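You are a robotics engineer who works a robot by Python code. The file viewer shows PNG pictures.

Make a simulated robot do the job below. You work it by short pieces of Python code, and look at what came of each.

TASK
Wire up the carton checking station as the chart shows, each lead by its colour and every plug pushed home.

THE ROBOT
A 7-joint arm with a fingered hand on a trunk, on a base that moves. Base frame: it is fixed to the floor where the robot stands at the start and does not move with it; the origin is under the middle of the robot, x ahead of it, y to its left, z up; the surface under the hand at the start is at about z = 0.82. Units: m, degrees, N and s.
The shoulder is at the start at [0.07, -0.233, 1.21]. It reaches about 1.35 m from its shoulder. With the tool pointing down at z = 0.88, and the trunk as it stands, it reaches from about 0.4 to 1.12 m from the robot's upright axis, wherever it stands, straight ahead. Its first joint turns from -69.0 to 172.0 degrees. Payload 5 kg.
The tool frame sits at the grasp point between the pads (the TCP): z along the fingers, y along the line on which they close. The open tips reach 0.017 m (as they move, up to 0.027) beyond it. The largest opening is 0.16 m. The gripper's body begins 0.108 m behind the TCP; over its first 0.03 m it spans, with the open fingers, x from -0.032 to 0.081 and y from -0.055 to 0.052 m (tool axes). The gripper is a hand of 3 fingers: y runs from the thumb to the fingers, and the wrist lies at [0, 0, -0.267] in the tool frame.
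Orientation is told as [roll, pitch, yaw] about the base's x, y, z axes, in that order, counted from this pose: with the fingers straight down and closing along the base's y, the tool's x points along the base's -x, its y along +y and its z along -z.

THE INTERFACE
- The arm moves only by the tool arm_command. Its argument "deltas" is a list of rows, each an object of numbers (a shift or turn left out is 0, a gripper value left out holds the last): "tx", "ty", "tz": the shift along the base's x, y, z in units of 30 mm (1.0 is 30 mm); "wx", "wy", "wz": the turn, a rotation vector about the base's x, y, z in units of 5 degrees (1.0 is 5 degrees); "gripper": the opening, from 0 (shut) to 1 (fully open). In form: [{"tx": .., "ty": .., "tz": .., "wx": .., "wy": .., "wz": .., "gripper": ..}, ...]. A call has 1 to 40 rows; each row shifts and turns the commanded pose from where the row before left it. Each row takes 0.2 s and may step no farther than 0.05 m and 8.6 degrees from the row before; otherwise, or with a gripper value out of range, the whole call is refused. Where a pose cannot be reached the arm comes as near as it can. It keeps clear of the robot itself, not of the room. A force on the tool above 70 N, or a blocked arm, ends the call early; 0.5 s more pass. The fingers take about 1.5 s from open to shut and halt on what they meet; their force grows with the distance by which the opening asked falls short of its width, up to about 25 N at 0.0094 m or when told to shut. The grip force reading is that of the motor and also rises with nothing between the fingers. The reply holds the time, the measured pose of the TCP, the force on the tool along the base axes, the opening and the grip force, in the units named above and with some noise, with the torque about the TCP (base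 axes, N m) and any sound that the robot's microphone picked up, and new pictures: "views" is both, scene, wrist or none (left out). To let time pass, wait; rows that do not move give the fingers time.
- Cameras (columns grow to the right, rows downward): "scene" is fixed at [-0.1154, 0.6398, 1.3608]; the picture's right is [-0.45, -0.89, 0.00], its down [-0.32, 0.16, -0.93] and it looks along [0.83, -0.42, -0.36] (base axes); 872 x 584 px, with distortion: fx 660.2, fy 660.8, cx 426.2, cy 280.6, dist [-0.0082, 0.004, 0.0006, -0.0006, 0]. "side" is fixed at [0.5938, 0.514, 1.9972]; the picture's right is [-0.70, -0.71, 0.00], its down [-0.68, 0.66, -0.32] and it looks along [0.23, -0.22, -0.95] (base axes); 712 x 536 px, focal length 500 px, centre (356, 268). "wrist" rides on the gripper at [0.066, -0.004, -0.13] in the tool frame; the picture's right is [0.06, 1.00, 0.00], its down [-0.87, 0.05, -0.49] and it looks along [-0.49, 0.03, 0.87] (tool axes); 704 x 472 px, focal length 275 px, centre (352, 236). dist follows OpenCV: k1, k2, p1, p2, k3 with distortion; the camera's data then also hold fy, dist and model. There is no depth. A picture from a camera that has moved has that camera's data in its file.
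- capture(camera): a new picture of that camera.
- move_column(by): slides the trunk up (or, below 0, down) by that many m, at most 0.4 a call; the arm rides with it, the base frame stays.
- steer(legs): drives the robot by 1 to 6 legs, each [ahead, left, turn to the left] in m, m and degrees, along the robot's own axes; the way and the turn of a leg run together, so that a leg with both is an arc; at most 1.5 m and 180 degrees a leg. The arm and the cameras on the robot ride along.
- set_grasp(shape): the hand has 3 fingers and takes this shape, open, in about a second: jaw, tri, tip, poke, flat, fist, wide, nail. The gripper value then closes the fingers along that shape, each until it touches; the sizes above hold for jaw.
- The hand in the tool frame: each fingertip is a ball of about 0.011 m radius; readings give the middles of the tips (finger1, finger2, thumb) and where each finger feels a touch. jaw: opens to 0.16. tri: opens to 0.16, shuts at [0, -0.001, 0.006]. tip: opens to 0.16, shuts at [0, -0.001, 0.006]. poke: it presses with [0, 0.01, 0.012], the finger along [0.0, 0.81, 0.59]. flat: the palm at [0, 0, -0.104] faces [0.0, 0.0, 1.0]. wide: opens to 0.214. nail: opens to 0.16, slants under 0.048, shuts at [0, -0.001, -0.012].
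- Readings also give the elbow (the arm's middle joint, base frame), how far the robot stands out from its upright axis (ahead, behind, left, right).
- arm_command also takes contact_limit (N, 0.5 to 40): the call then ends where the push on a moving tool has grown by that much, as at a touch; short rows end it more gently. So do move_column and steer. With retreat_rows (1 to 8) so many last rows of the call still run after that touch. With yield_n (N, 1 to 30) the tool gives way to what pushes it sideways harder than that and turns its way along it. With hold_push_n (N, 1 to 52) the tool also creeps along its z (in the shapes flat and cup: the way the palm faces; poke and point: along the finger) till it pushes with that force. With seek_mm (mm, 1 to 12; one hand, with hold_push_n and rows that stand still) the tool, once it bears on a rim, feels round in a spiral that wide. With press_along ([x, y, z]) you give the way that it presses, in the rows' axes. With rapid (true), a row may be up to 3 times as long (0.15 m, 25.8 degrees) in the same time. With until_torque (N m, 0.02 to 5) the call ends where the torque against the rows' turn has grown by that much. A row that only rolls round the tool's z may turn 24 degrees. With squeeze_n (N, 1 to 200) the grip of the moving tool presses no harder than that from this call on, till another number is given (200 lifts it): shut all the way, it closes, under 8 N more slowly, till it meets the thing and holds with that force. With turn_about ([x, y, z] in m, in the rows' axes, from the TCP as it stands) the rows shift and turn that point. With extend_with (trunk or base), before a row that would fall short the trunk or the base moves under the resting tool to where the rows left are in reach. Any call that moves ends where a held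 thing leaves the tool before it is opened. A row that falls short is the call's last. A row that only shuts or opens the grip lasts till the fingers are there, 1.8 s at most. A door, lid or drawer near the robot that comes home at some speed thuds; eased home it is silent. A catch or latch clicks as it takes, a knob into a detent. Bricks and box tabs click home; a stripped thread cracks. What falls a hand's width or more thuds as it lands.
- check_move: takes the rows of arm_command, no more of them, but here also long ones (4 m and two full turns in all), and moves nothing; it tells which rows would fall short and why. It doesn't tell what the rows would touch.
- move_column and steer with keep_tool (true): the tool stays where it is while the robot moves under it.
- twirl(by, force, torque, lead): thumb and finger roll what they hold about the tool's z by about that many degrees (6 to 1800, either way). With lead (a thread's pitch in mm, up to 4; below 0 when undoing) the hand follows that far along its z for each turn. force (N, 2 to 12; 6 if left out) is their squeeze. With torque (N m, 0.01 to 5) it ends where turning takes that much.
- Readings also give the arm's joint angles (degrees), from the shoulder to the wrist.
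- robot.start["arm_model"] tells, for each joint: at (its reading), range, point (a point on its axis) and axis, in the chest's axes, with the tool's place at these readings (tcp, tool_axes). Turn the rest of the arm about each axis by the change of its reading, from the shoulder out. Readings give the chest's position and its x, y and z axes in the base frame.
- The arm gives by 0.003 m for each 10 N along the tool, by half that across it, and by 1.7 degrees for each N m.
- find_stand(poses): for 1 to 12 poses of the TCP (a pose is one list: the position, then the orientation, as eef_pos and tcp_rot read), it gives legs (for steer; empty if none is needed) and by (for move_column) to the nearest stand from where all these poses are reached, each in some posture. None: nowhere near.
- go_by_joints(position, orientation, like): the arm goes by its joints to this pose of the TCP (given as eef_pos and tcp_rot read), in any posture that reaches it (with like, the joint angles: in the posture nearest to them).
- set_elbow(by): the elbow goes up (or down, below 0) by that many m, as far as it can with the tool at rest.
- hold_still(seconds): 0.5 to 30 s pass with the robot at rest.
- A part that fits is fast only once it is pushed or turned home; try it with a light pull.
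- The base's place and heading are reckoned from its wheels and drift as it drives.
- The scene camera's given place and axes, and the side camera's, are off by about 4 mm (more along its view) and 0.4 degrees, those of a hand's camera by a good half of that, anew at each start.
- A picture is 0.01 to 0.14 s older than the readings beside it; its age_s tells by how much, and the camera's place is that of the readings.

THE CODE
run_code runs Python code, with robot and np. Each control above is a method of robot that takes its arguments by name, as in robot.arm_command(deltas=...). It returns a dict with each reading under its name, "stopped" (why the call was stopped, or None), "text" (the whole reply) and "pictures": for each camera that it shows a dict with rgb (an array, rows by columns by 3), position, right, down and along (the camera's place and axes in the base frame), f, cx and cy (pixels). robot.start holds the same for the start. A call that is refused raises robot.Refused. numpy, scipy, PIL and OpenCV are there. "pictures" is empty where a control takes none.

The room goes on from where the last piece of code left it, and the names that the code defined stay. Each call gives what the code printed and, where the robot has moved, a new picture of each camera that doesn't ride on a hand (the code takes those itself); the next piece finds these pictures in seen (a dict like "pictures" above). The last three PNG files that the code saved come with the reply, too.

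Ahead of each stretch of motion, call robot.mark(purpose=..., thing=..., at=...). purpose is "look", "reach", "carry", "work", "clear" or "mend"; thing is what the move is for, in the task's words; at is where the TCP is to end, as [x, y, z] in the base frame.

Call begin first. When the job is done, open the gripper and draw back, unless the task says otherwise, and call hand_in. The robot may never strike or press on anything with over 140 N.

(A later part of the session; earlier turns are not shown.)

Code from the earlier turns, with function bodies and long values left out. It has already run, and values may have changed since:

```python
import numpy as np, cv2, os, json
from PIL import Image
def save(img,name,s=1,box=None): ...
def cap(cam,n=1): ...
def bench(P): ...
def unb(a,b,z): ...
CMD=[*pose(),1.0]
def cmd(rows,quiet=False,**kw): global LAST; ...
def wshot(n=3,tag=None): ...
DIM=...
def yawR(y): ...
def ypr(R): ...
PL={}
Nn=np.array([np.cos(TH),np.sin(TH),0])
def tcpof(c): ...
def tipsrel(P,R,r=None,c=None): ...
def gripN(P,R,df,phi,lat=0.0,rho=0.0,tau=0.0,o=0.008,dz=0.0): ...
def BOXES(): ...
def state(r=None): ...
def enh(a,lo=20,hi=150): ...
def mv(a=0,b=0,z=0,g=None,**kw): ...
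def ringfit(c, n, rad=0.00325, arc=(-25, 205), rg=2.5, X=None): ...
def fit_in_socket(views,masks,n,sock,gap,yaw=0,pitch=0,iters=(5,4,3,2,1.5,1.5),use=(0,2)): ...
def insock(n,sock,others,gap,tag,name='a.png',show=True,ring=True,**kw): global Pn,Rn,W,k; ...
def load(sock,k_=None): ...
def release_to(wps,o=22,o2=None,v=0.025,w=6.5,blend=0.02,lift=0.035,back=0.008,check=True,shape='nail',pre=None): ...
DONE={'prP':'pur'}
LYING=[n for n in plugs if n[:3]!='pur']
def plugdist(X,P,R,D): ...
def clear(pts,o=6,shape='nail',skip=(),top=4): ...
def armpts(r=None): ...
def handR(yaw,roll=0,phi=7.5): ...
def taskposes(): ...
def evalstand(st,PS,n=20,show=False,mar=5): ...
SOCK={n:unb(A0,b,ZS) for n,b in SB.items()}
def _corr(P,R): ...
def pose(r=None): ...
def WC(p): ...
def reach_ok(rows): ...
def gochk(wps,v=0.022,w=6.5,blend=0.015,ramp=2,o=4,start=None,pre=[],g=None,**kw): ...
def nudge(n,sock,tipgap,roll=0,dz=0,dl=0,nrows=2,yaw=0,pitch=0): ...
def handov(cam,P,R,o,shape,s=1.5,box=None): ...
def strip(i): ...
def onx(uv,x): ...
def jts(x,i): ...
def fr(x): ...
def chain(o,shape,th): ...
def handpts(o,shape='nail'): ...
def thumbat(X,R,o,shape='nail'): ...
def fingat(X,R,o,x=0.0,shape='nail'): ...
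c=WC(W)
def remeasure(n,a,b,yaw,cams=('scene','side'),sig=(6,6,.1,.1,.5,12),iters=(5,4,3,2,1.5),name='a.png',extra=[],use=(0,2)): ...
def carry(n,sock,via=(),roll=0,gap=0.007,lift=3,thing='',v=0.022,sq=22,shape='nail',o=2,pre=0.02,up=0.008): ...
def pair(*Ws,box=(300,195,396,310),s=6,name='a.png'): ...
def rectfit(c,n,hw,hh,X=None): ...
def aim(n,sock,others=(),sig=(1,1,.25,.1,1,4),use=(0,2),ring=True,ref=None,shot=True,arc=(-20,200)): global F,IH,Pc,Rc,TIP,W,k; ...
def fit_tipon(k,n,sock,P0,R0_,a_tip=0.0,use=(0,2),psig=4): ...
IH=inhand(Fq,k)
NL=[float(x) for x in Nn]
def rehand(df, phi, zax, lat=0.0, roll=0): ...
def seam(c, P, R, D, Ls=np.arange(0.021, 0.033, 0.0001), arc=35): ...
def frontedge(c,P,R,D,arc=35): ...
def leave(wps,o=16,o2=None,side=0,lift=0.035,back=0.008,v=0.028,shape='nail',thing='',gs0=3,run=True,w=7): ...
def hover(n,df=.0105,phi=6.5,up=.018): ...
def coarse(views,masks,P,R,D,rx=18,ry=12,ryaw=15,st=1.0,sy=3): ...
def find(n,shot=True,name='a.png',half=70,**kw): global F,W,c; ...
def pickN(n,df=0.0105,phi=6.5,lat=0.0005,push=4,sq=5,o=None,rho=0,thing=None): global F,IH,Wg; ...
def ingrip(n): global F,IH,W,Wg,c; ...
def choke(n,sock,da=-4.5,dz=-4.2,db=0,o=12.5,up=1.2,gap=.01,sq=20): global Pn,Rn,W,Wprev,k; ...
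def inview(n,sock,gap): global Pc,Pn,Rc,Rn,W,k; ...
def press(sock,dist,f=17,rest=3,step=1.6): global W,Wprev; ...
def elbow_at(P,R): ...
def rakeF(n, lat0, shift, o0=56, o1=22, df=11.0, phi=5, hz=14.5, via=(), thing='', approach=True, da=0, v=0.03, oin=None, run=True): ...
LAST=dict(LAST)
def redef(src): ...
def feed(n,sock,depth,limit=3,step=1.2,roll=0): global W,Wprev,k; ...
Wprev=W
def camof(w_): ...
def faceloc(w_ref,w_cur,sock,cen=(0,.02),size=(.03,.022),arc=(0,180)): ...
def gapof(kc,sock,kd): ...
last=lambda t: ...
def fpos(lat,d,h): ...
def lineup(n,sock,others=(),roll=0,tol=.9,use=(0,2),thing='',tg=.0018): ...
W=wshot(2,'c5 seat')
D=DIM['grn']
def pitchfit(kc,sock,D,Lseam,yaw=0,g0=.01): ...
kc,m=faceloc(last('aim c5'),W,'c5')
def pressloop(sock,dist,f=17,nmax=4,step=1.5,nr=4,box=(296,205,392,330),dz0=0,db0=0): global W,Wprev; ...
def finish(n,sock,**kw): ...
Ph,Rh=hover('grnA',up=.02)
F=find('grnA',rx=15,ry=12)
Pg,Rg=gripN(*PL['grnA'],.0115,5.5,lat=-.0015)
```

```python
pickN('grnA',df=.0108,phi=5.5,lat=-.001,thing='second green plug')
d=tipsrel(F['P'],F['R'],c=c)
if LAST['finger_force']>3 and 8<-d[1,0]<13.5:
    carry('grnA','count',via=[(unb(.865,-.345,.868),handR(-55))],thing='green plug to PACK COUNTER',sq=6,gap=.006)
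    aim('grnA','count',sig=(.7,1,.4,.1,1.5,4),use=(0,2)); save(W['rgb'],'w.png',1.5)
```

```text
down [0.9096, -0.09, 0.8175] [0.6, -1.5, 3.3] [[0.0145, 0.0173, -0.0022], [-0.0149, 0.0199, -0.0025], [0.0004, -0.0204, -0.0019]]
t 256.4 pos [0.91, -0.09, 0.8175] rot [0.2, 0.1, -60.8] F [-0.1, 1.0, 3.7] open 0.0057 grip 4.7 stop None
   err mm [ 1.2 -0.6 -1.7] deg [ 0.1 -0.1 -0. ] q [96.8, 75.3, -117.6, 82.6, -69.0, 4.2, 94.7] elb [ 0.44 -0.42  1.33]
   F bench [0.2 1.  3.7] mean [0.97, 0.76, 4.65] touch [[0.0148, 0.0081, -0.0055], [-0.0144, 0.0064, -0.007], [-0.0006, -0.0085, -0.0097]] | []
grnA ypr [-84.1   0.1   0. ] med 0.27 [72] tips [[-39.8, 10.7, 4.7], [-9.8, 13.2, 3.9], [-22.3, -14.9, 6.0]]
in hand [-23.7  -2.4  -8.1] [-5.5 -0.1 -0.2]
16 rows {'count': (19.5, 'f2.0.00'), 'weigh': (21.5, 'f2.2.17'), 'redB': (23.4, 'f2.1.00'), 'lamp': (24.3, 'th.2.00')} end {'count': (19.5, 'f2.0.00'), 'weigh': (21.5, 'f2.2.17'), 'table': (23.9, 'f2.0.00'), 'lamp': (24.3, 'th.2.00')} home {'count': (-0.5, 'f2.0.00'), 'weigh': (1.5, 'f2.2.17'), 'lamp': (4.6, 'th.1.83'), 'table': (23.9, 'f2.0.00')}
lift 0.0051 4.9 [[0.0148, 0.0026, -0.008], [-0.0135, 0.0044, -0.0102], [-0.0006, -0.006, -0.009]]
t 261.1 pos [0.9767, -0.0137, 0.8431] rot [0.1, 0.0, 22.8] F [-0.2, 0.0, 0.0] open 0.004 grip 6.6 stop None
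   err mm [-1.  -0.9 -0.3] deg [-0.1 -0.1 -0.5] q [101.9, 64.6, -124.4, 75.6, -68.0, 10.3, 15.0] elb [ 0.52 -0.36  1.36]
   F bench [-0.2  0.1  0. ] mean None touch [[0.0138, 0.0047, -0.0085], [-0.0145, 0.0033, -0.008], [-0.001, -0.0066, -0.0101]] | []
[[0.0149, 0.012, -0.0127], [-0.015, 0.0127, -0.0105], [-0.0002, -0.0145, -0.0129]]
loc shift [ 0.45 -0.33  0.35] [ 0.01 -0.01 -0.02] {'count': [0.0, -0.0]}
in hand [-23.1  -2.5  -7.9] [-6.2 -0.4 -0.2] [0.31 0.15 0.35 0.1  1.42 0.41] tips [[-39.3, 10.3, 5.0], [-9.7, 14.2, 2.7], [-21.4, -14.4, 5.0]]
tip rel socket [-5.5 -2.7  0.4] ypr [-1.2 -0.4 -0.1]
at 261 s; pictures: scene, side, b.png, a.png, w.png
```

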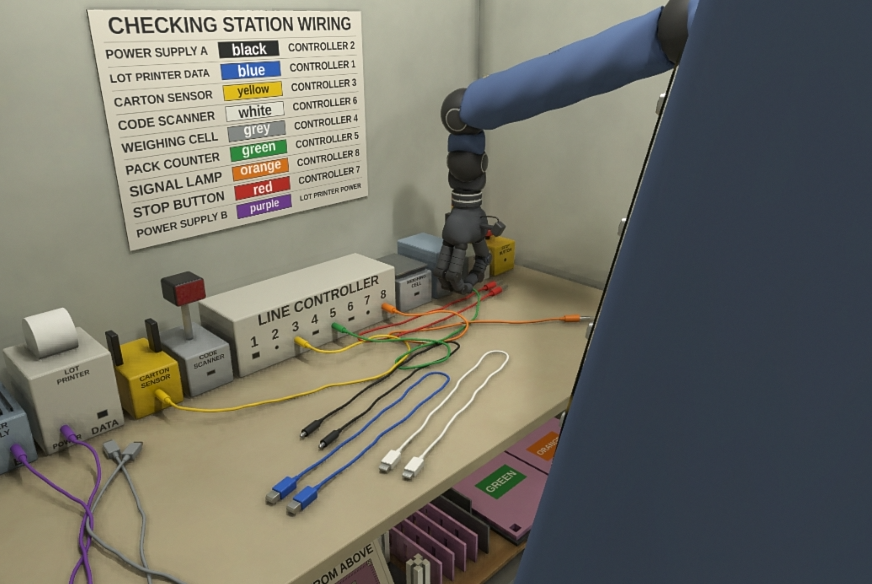

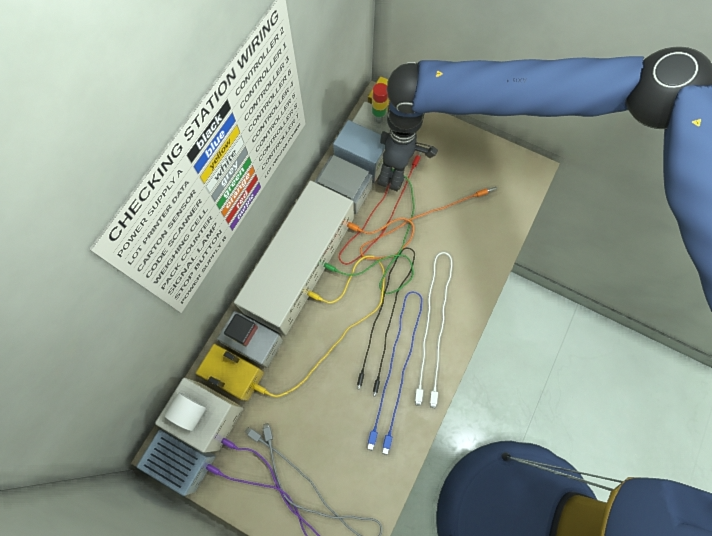

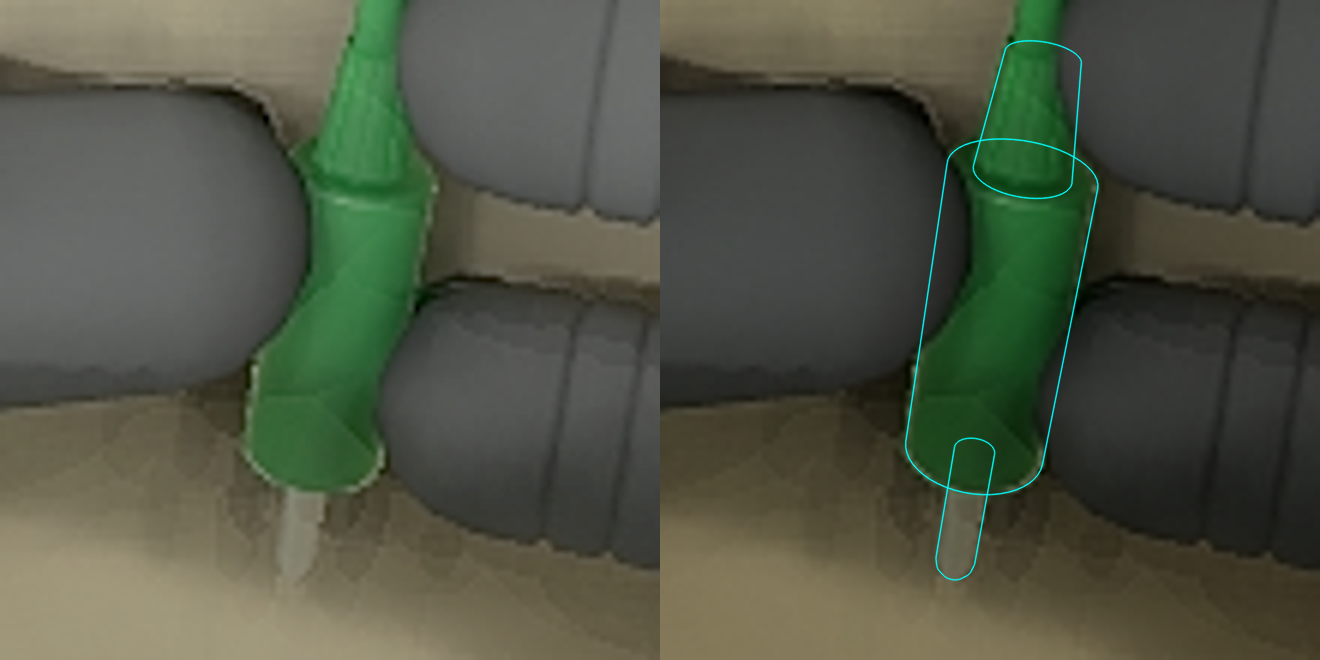

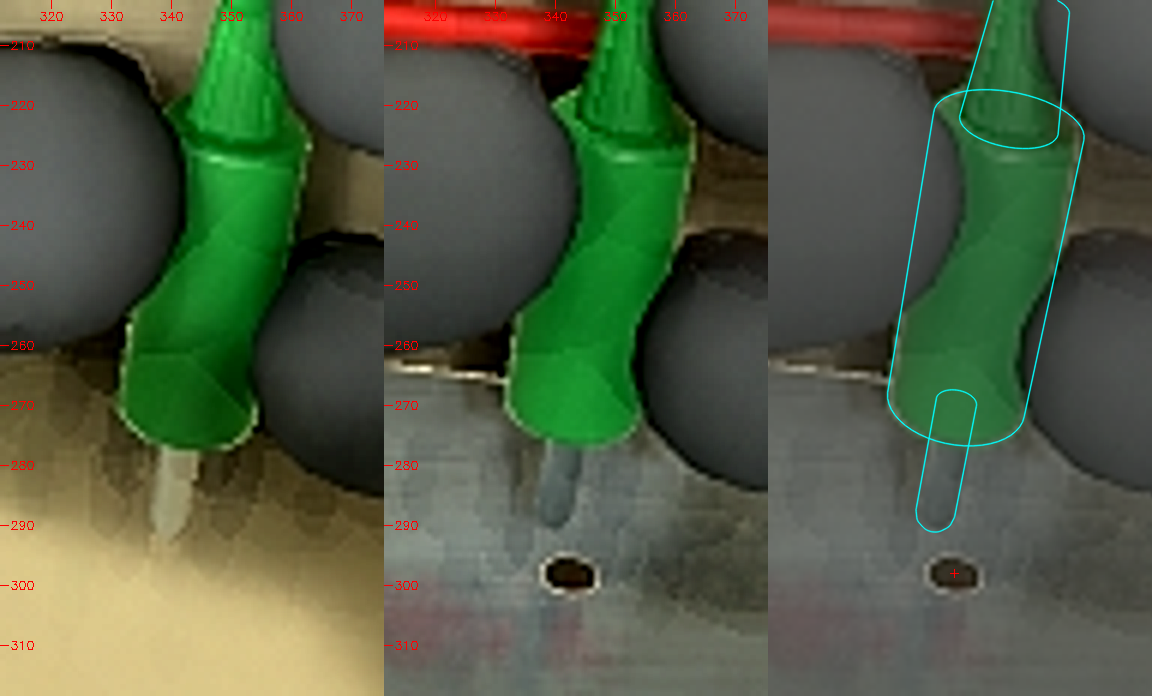

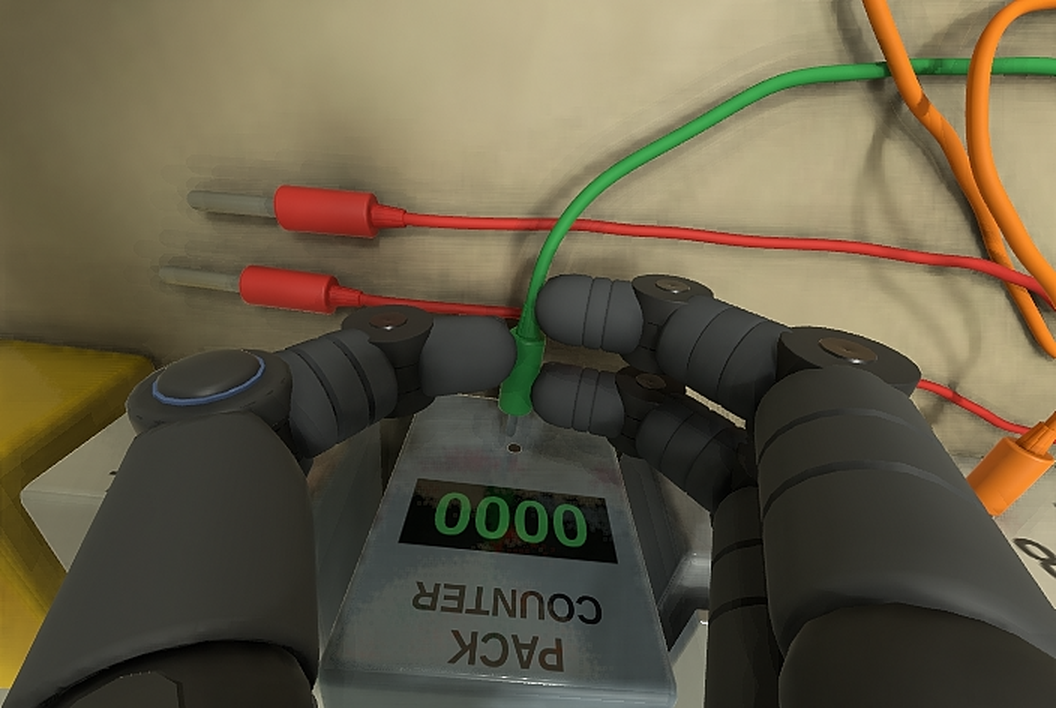

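```python
Wc=W; Fsave=F
for n_ in('redA','redB'): find(n_,shot=False,name=None,rx=10,ry=8)
W=Wc; F=Fsave
IH=(IH[0]+np.array([-.00045,0,.0006]),IH[1]); aim('grnA','count',sig=(.2,.5,.15,.1,1,2),shot=False)
def depthnow(n,sock,g0,**kw):
    kc,m=faceloc(last('aim '+sock),W,sock,**kw); g_=g0
    for it in range(3): g_-=frontedge(kc,SOCK[sock]-Nn*g_,yawR(0),DIM[n[:3]])
    print('match',round(m,2),'gap',round(g_*1000,1),'TCP rel socket',(bench(tcpof(kc)[0]-SOCK[sock])*1000).round(1)); return g_,kc
if lineup('grnA','count',thing='green plug into PACK COUNTER'):
    Image.open('a.png').save('b.png'); feed('grnA','count',4.8,limit=3); g_,kc=depthnow('grnA','count',.01)
```

```text
redA [ 0.9273 -0.4057  0.8275] ypr [-89.7  -0.   -0. ] med 0.21 [237] tips [[-108.0, -18.0, 28.7], [-111.2, 11.8, 26.5], [-82.9, -0.8, 28.8]]
redB [ 0.8988 -0.39    0.8275] ypr [-86.6  -0.   -0. ] med 0.17 [259] tips [[-91.5, 15.4, 28.7], [-93.1, 45.2, 26.5], [-65.5, 31.2, 28.8]]
loc shift [ 0.45 -0.33  0.35] [ 0.01 -0.01 -0.02] {'count': [0.0, -0.0]}
in hand [-23.5  -2.6  -7.3] [-6.4 -0.3 -0.2] [0.14 0.14 0.14 0.1  0.94 0.36] tips [[-39.8, 10.2, 5.6], [-10.2, 14.2, 3.3], [-21.8, -14.5, 5.6]]
tip rel socket [-5.1 -2.8 -0.3] ypr [-1.4 -0.3 -0.1]
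F [ 0.  -0.3 -0.6]
loc shift [ 0.87 -0.24  0.67] [ 0.01 -0.02 -0.01] {'count': [0.0, -0.0]}
in hand [-23.5  -2.   -7.3] [-5.2 -0.4 -0.2] [0.23 0.13 0.23 0.1  0.97 0.36] tips [[-39.5, 10.5, 5.7], [-9.8, 13.9, 3.3], [-22.1, -14.5, 5.7]]
tip rel socket [-1.5  1.7  0.6] ypr [ 1.6 -0.3  0.1]
F [-0.4  1.3  0.4]
loc shift [1.33 0.61 1.37] [ 0.01 -0.03  0.02] {'count': [-0.0, -0.0]}
in hand [-23.5  -2.   -7.3] [-5.1 -0.3 -0.2] [0.23 0.13 0.23 0.1  0.97 0.37] tips [[-39.5, 10.5, 5.6], [-9.8, 13.9, 3.3], [-22.1, -14.6, 5.7]]
tip rel socket [-2.1 -0.5 -0.3] ypr [ 0.   0.1 -0.2]
t 264.3 pos [0.9837, -0.0111, 0.8445] rot [0.1, 0.4, 22.9] F [-1.7, -0.1, 0.9] open 0.0037 grip 6.0 stop stopped in row 7: the force on the tool changed by as much as was asked; the commanded pose now lies on the row's line, as far along as the tool got
   err mm [-2.4 -0.8  2.2] deg [-0.2 -0.   0. ] q [101.3, 63.5, -124.1, 73.8, -68.3, 11.2, 14.3] elb [ 0.53 -0.35  1.36]
   F bench [-1.6  0.4  0.9] mean None touch [[0.011, 0.0034, -0.0043], [-0.0146, 0.005, -0.0101], [-0.001, -0.0045, -0.0093]] | []
moved [ 4.5 -0.3  2.4] depth 2.4
match 0.92 gap 11.4 TCP rel socket [-36.4  -1.3  -5.4]
at 264 s; pictures: scene, side, b.png, a.png
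```

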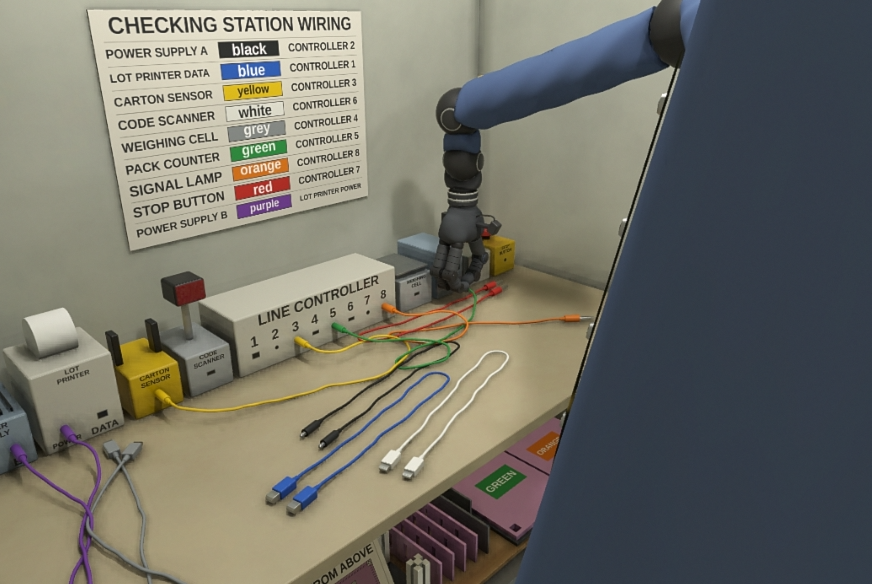

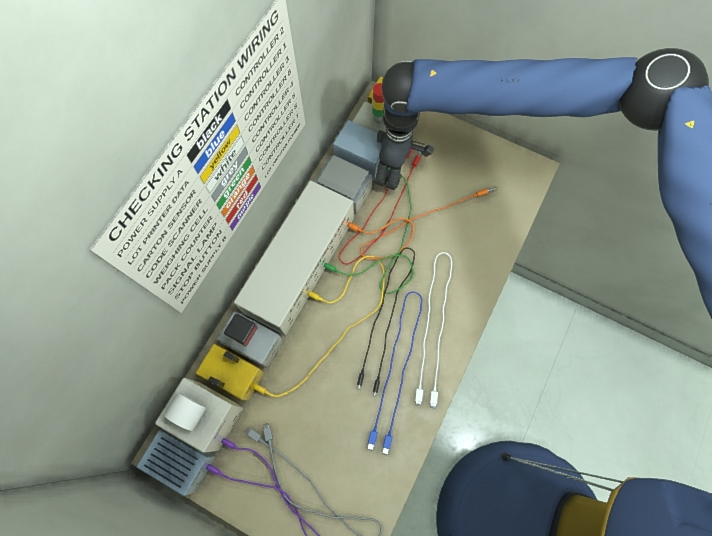

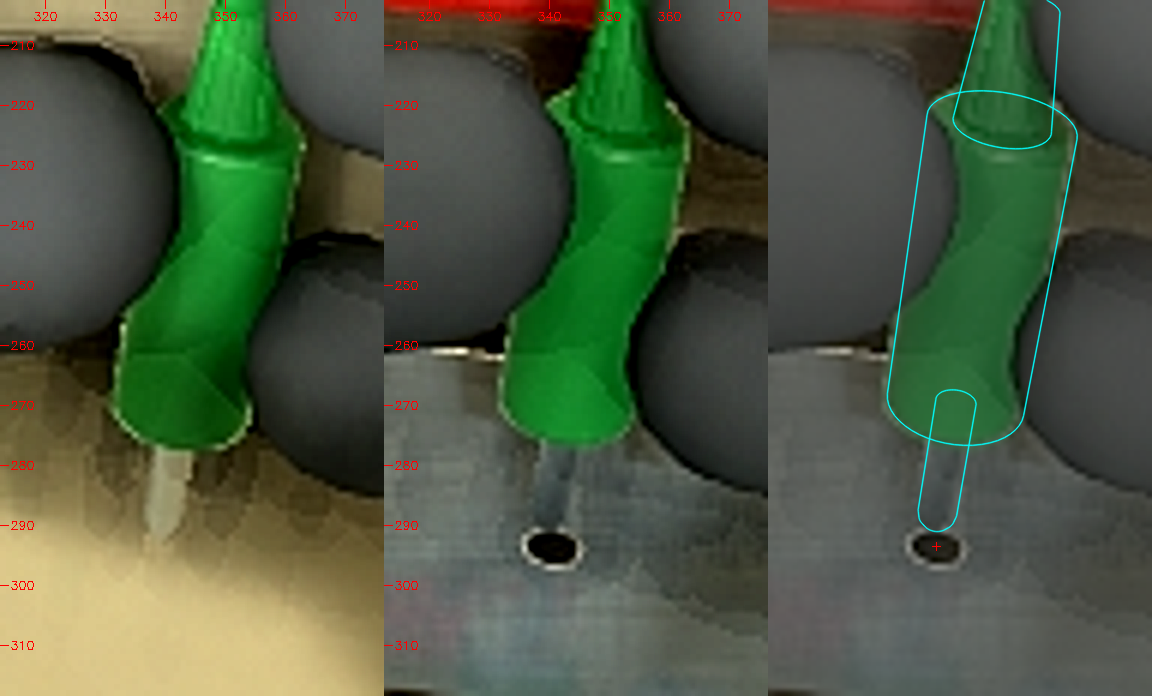

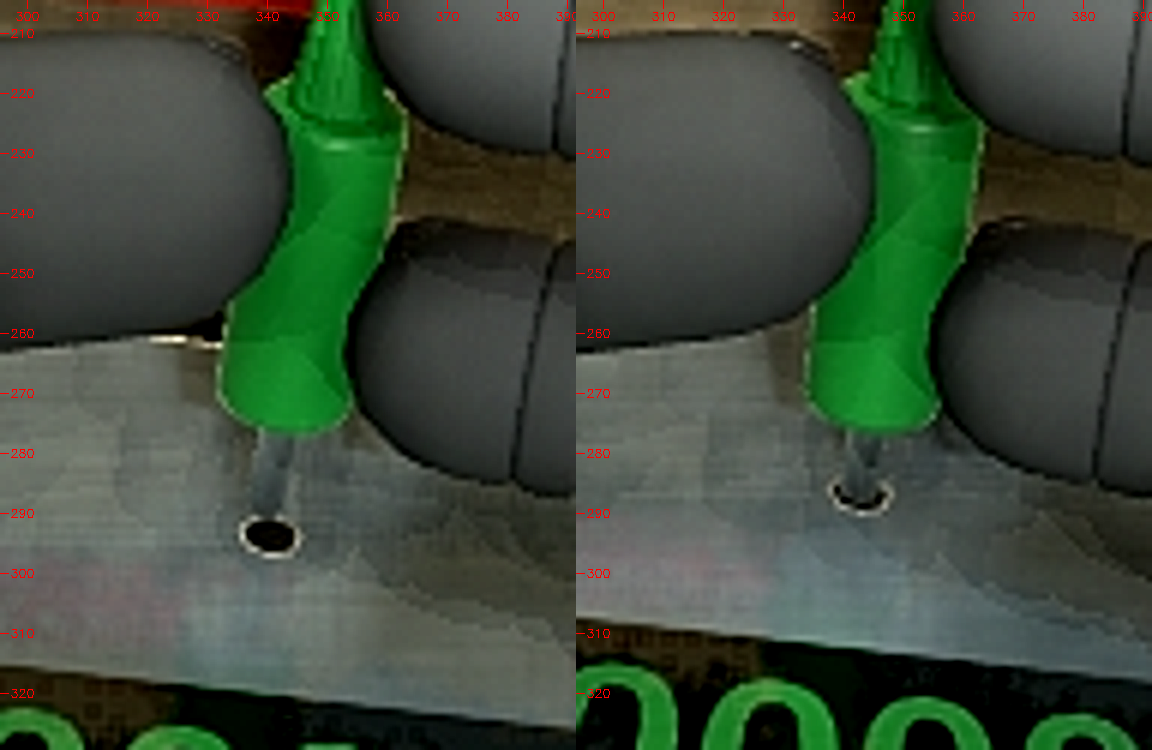

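```python
choke('grnA','count',da=-4.8,dz=-7.0,up=3.5,db=.8)
g_,kc=depthnow('grnA','count',.01); Pc,Rc=tcpof(kc); tz=[((np.array(t)@Rc.T+Pc-SOCK['count'])@yawR(0)*1000).round(1) for t in LAST['touch'] if t]; print(tz)
Image.open('a.png').save('b.png')
if len(tz)==3 and g_<.0122:
    dz0=float(np.clip(.6-np.mean([t[2] for t in tz]),-1,2.2))
    if pressloop('count',10.5,dz0=dz0): DONE['count']='grn'
    finish('grnA','count')
```

```text
t 267.3 pos [0.9777, -0.0114, 0.8401] rot [0.2, 0.5, 22.8] F [0.1, -0.8, -1.1] open 0.0037 grip 20.1 stop None
   err mm [-2.9 -0.   1.3] deg [-0.1  0.1 -0.1] q [101.1, 64.0, -123.9, 74.8, -68.2, 10.6, 14.8] elb [ 0.53 -0.36  1.36]
   F bench [-0.1 -0.8 -1.1] mean None touch [[0.0092, 0.0016, -0.0101], [-0.0142, 0.0042, -0.0112], [-0.0011, -0.0069, -0.0121]] | []
[[0.0147, 0.0082, -0.0106], [-0.0148, 0.0124, -0.0123], [0.0007, -0.0156, -0.0139]]
gap 14.1(1.2) mm yaw 1.2(0.4) pitch(nose down+) 2.5(3.7) off 0.03 0.03 [62]
[[-43.0, 8.3, -3.1], [-14.0, 14.5, -0.4], [-27.6, -14.5, 0.7]]
   load F [-0.1 -0.8 -1.1] M about socket [ 0.001 -0.079 -0.027]
touch rel socket [[-51.4, 1.1, -1.1], [-28.3, 5.7, -0.2], [-40.3, -6.5, 0.8]]
match 0.93 gap 11.6 TCP rel socket [-42.1  -0.1  -9.6]
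[array([-51.4,   0.7,   0.5]), array([-28.3,   5.3,   1.5]), array([-40.3,  -6.9,   2.4])]
0 moved [ 6.4  0.1 -1.7] F [-20.3   1.5   1.8] 0.0016 20.2 None 
1 moved [ 6.3  0.5 -1.7] F [-14.4  -1.    2.1] 0.0016 20.3 None 
2 moved [ 6.9  0.5 -1.2] F [-19.3   0.3   2.4] 0.0016 20.7 None 
3 moved [ 5.9 -0.3 -1.3] F [-17.4  -0.2   1.3] 0.0015 20.2 None 
   F bench [-17.4  -0.2   1.3] mean [-16.38, -5.63, 1.02] touch [[0.0102, 0.0025, -0.0086], [-0.0153, 0.004, -0.0127], [-0.0012, -0.0061, -0.0104]] | []
match 0.92 gap 6.6
at 272 s; pictures: scene, side, b.png, a.png
```

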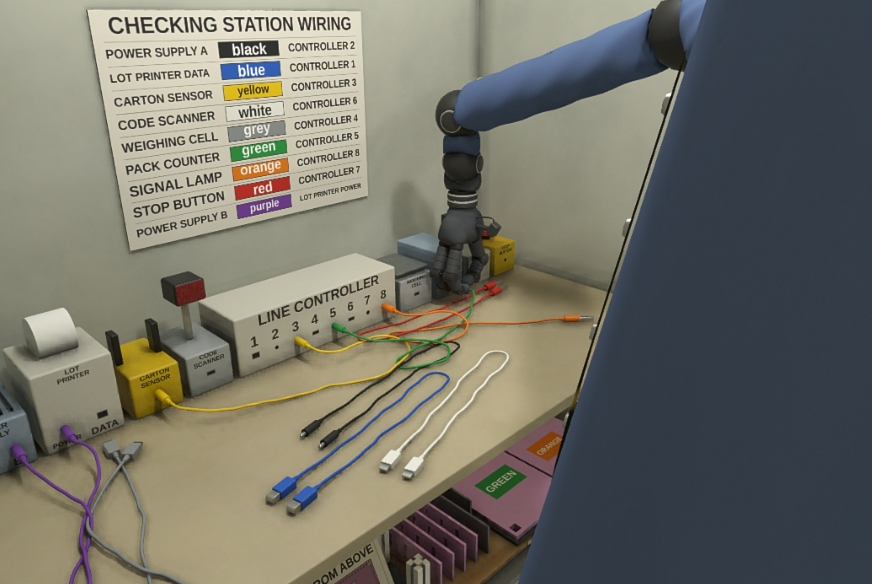

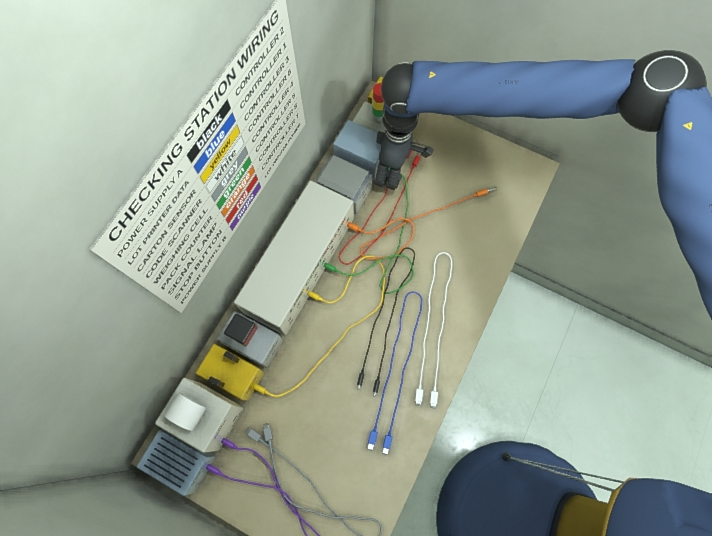

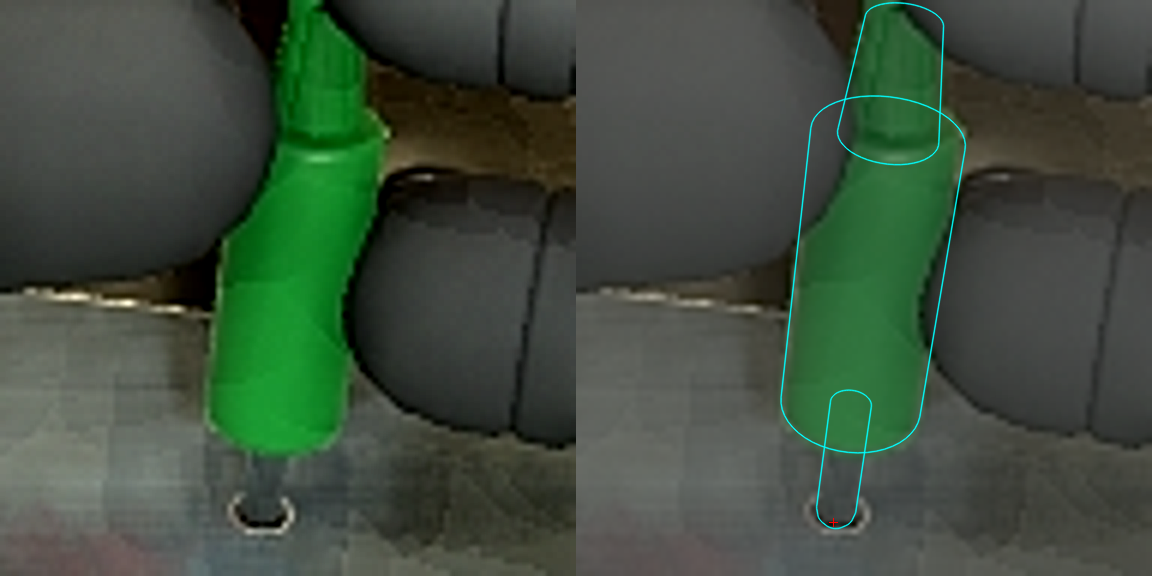

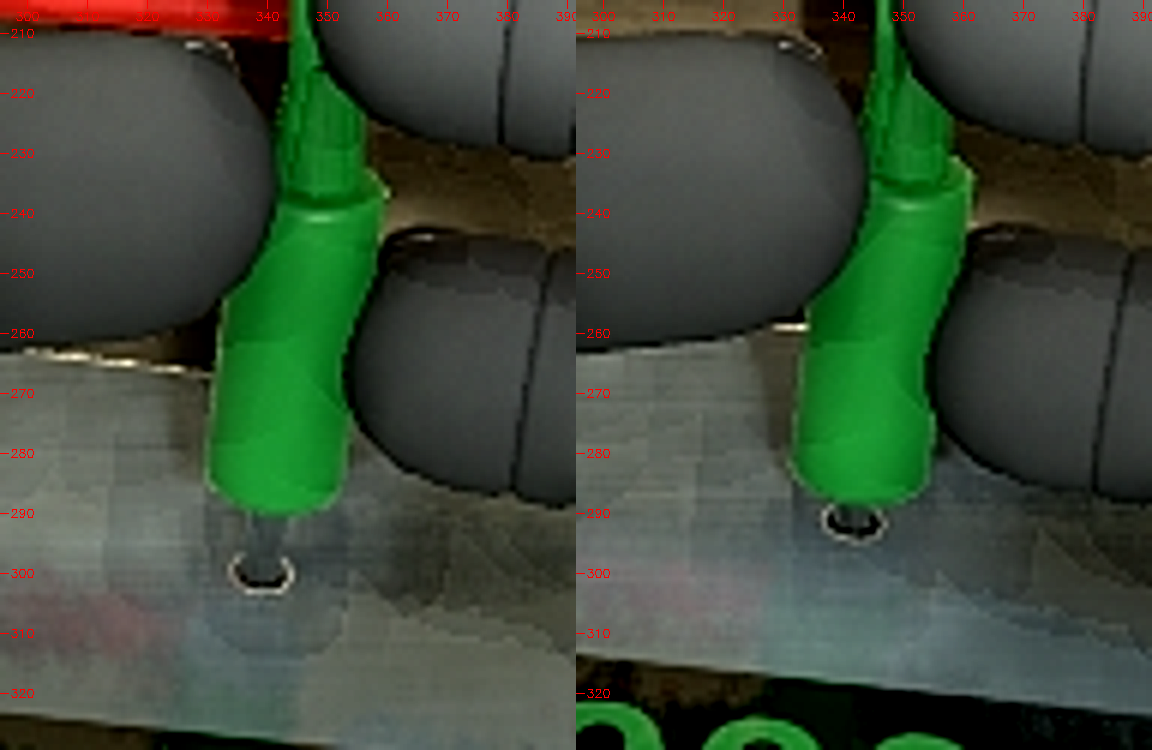

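```python
Ps=pose()[0]; CMD[0],CMD[1]=pose()
r=cmd([mv(0,0,1.3),mv(0,0,1.3),{}],hold_push_n=13,press_along=NL); state(); print((bench(pose()[0]-Ps)*1000).round(1),'snap' in r['text'])
if pressloop('count',5.5,nmax=2): DONE['count']='grn'
finish('grnA','count')
```

```text
t 272.7 pos [0.984, -0.0092, 0.841] rot [0.3, 0.7, 22.6] F [-9.4, -4.8, -1.6] open 0.0013 grip 19.9 stop None
   err mm [ 0.8  0.5 -0.4] deg [-0.   0.1  0. ] q [100.6, 63.2, -123.5, 73.3, -68.6, 11.2, 14.3] elb [ 0.53 -0.35  1.36]
   F bench [-10.4  -1.7  -1.6] mean None touch [[0.0092, 0.0032, -0.0091], [-0.0151, 0.0035, -0.0107], [-0.0011, -0.0061, -0.0109]] | []
[0.8 0.5 2.2] False
0 moved [ 4.8 -0.1  0.6] F [-17.6   0.5   1.9] 0.0014 19.9 None SNAP
   F bench [-17.6   0.5   1.9] mean [-16.91, -4.83, 0.63] touch [[0.0097, 0.0032, -0.0096], [-0.0147, 0.0045, -0.0107], [0.0001, -0.0054, -0.01]] | ['heard: snap']
match 0.92 gap 0.0
at 274 s; pictures: scene, side, a.png
```

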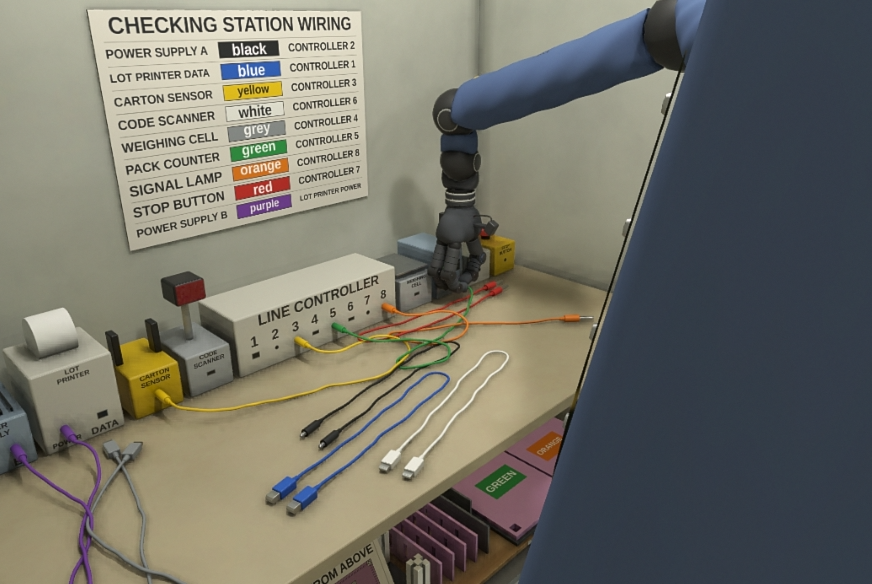

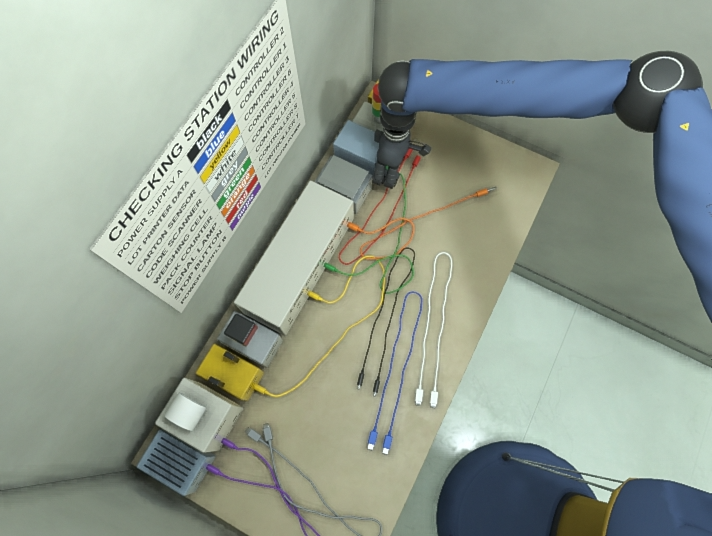

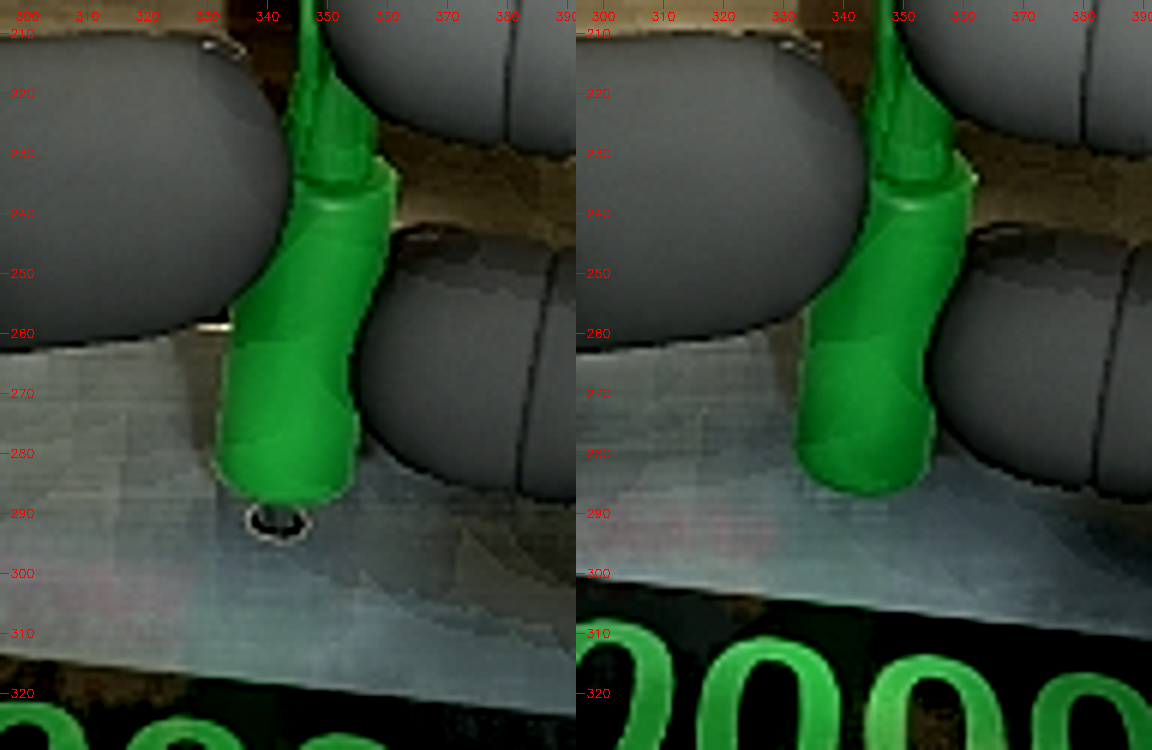

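```python
import inspect
print(bench(pose()[0]), LAST['joint angles'], LYING, DONE)
print({k:(bench(v[0]).round(4).tolist(),round(ypr(v[1])[0],1)) for k,v in PL.items()})
print(DIM)
s1=cap('scene',2); s2=cap('side',2); w=cap('wrist',2)
Image.fromarray(s1['rgb']).save('s1.png'); Image.fromarray(s2['rgb']).resize((1424,1072),Image.BICUBIC).save('s2.png'); Image.fromarray(w['rgb']).resize((1408,944),Image.BICUBIC).save('w.png')
```

```text
[ 0.93735044 -0.30649507  0.8416    ] [100.2, 62.5, -123.4, 72.1, -68.6, 11.7, 13.9] ['bluA', 'bluB', 'whiA', 'whiB', 'blaA', 'blaB', 'greA', 'greB', 'redA', 'redB', 'oraA'] {'prP': 'pur', 'psB': 'pur', 'c3': 'yel', 'carton': 'yel', 'c8': 'ora', 'c5': 'grn', 'count': 'grn'}
{'yelA': ([0.8941, 0.0969, 0.8267], np.float64(69.2)), 'yelB': ([0.818, 0.1155, 0.8266], np.float64(107.1)), 'bluA': ([0.6798, 0.308, 0.8275], np.float64(101.1)), 'bluB': ([0.6469, 0.3006, 0.8275], np.float64(101.1)), 'whiA': ([0.6271, 0.1779, 0.8265], np.float64(108.1)), 'whiB': ([0.5951, 0.167, 0.8265], np.float64(107.1)), 'blaA': ([0.76, 0.2051, 0.8265], np.float64(104.2)), 'blaB': ([0.7198, 0.2067, 0.8265], np.float64(104.2)), 'purA': ([0.8971, 0.2791, 0.8266], np.float64(-52.5)), 'purB': ([0.8447, 0.2313, 0.828], np.float64(-64.3)), 'greA': ([0.9287, 0.3799, 0.8265], np.float64(1.1)), 'greB': ([0.9297, 0.4139, 0.8265], np.float64(0.1)), 'redA': ([0.9273, -0.4057, 0.8275], np.float64(-89.7)), 'redB': ([0.8988, -0.39, 0.8275], np.float64(-86.6)), 'grnA': ([0.8406, -0.3841, 0.8266], np.float64(-84.1)), 'grnB': ([0.7839, -0.3941, 0.8266], np.float64(-85.8)), 'oraA': ([0.7102, -0.3537, 0.8275], np.float64(-145.6)), 'oraB': ([0.6601, -0.3497, 0.8276], np.float64(-128.3))}
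{'pur': {'k': 'r', 'L': 0.027, 'w': 0.0118, 'pl': 0.0095, 'pw': 0.0055, 'bl': 0.01, 'b0': 0.0072, 'b1': 0.0048}, 'bla': {'k': 'r', 'L': 0.027, 'w': 0.0118, 'pl': 0.0095, 'pw': 0.0055, 'bl': 0.01, 'b0': 0.0072, 'b1': 0.0048}, 'yel': {'k': 'r', 'L': 0.027, 'w': 0.0119, 'pl': 0.014, 'pw': 0.0035, 'bl': 0.01, 'b0': 0.0078, 'b1': 0.0058}, 'grn': {'k': 'r', 'L': 0.027, 'w': 0.0119, 'pl': 0.014, 'pw': 0.0035, 'bl': 0.01, 'b0': 0.0078, 'b1': 0.0058}, 'red': {'k': 'r', 'L': 0.0273, 'w': 0.0139, 'pl': 0.0303, 'pw': 0.0062, 'bl': 0.01, 'b0': 0.008, 'b1': 0.0056}, 'ora': {'k': 'r', 'L': 0.0273, 'w': 0.0139, 'pl': 0.0303, 'pw': 0.0062, 'bl': 0.01, 'b0': 0.008, 'b1': 0.0056}, 'gre': {'k': 'f', 'L': 0.027, 'w': 0.016, 'h': 0.011, 'pl': 0.009, 'pw': 0.012, 'ph': 0.0045, 'bl': 0.01, 'b0': 0.007, 'b1': 0.005}, 'whi': {'k': 'f', 'L': 0.027, 'w': 0.016, 'h': 0.011, 'pl': 0.008, 'pw': 0.012, 'ph': 0.0045, 'bl': 0.01, 'b0': 0.007, 'b1': 0.005}, 'blu': {'k': 'f', 'L': 0.027, 'w': 0.017, 'h': 0.013, 'pl': 0.011, 'pw': 0.012, 'ph': 0.008, 'bl': 0.01, 'b0': 0.007, 'b1': 0.005}}
at 274 s; pictures: s1.png, s2.png, w.png
```

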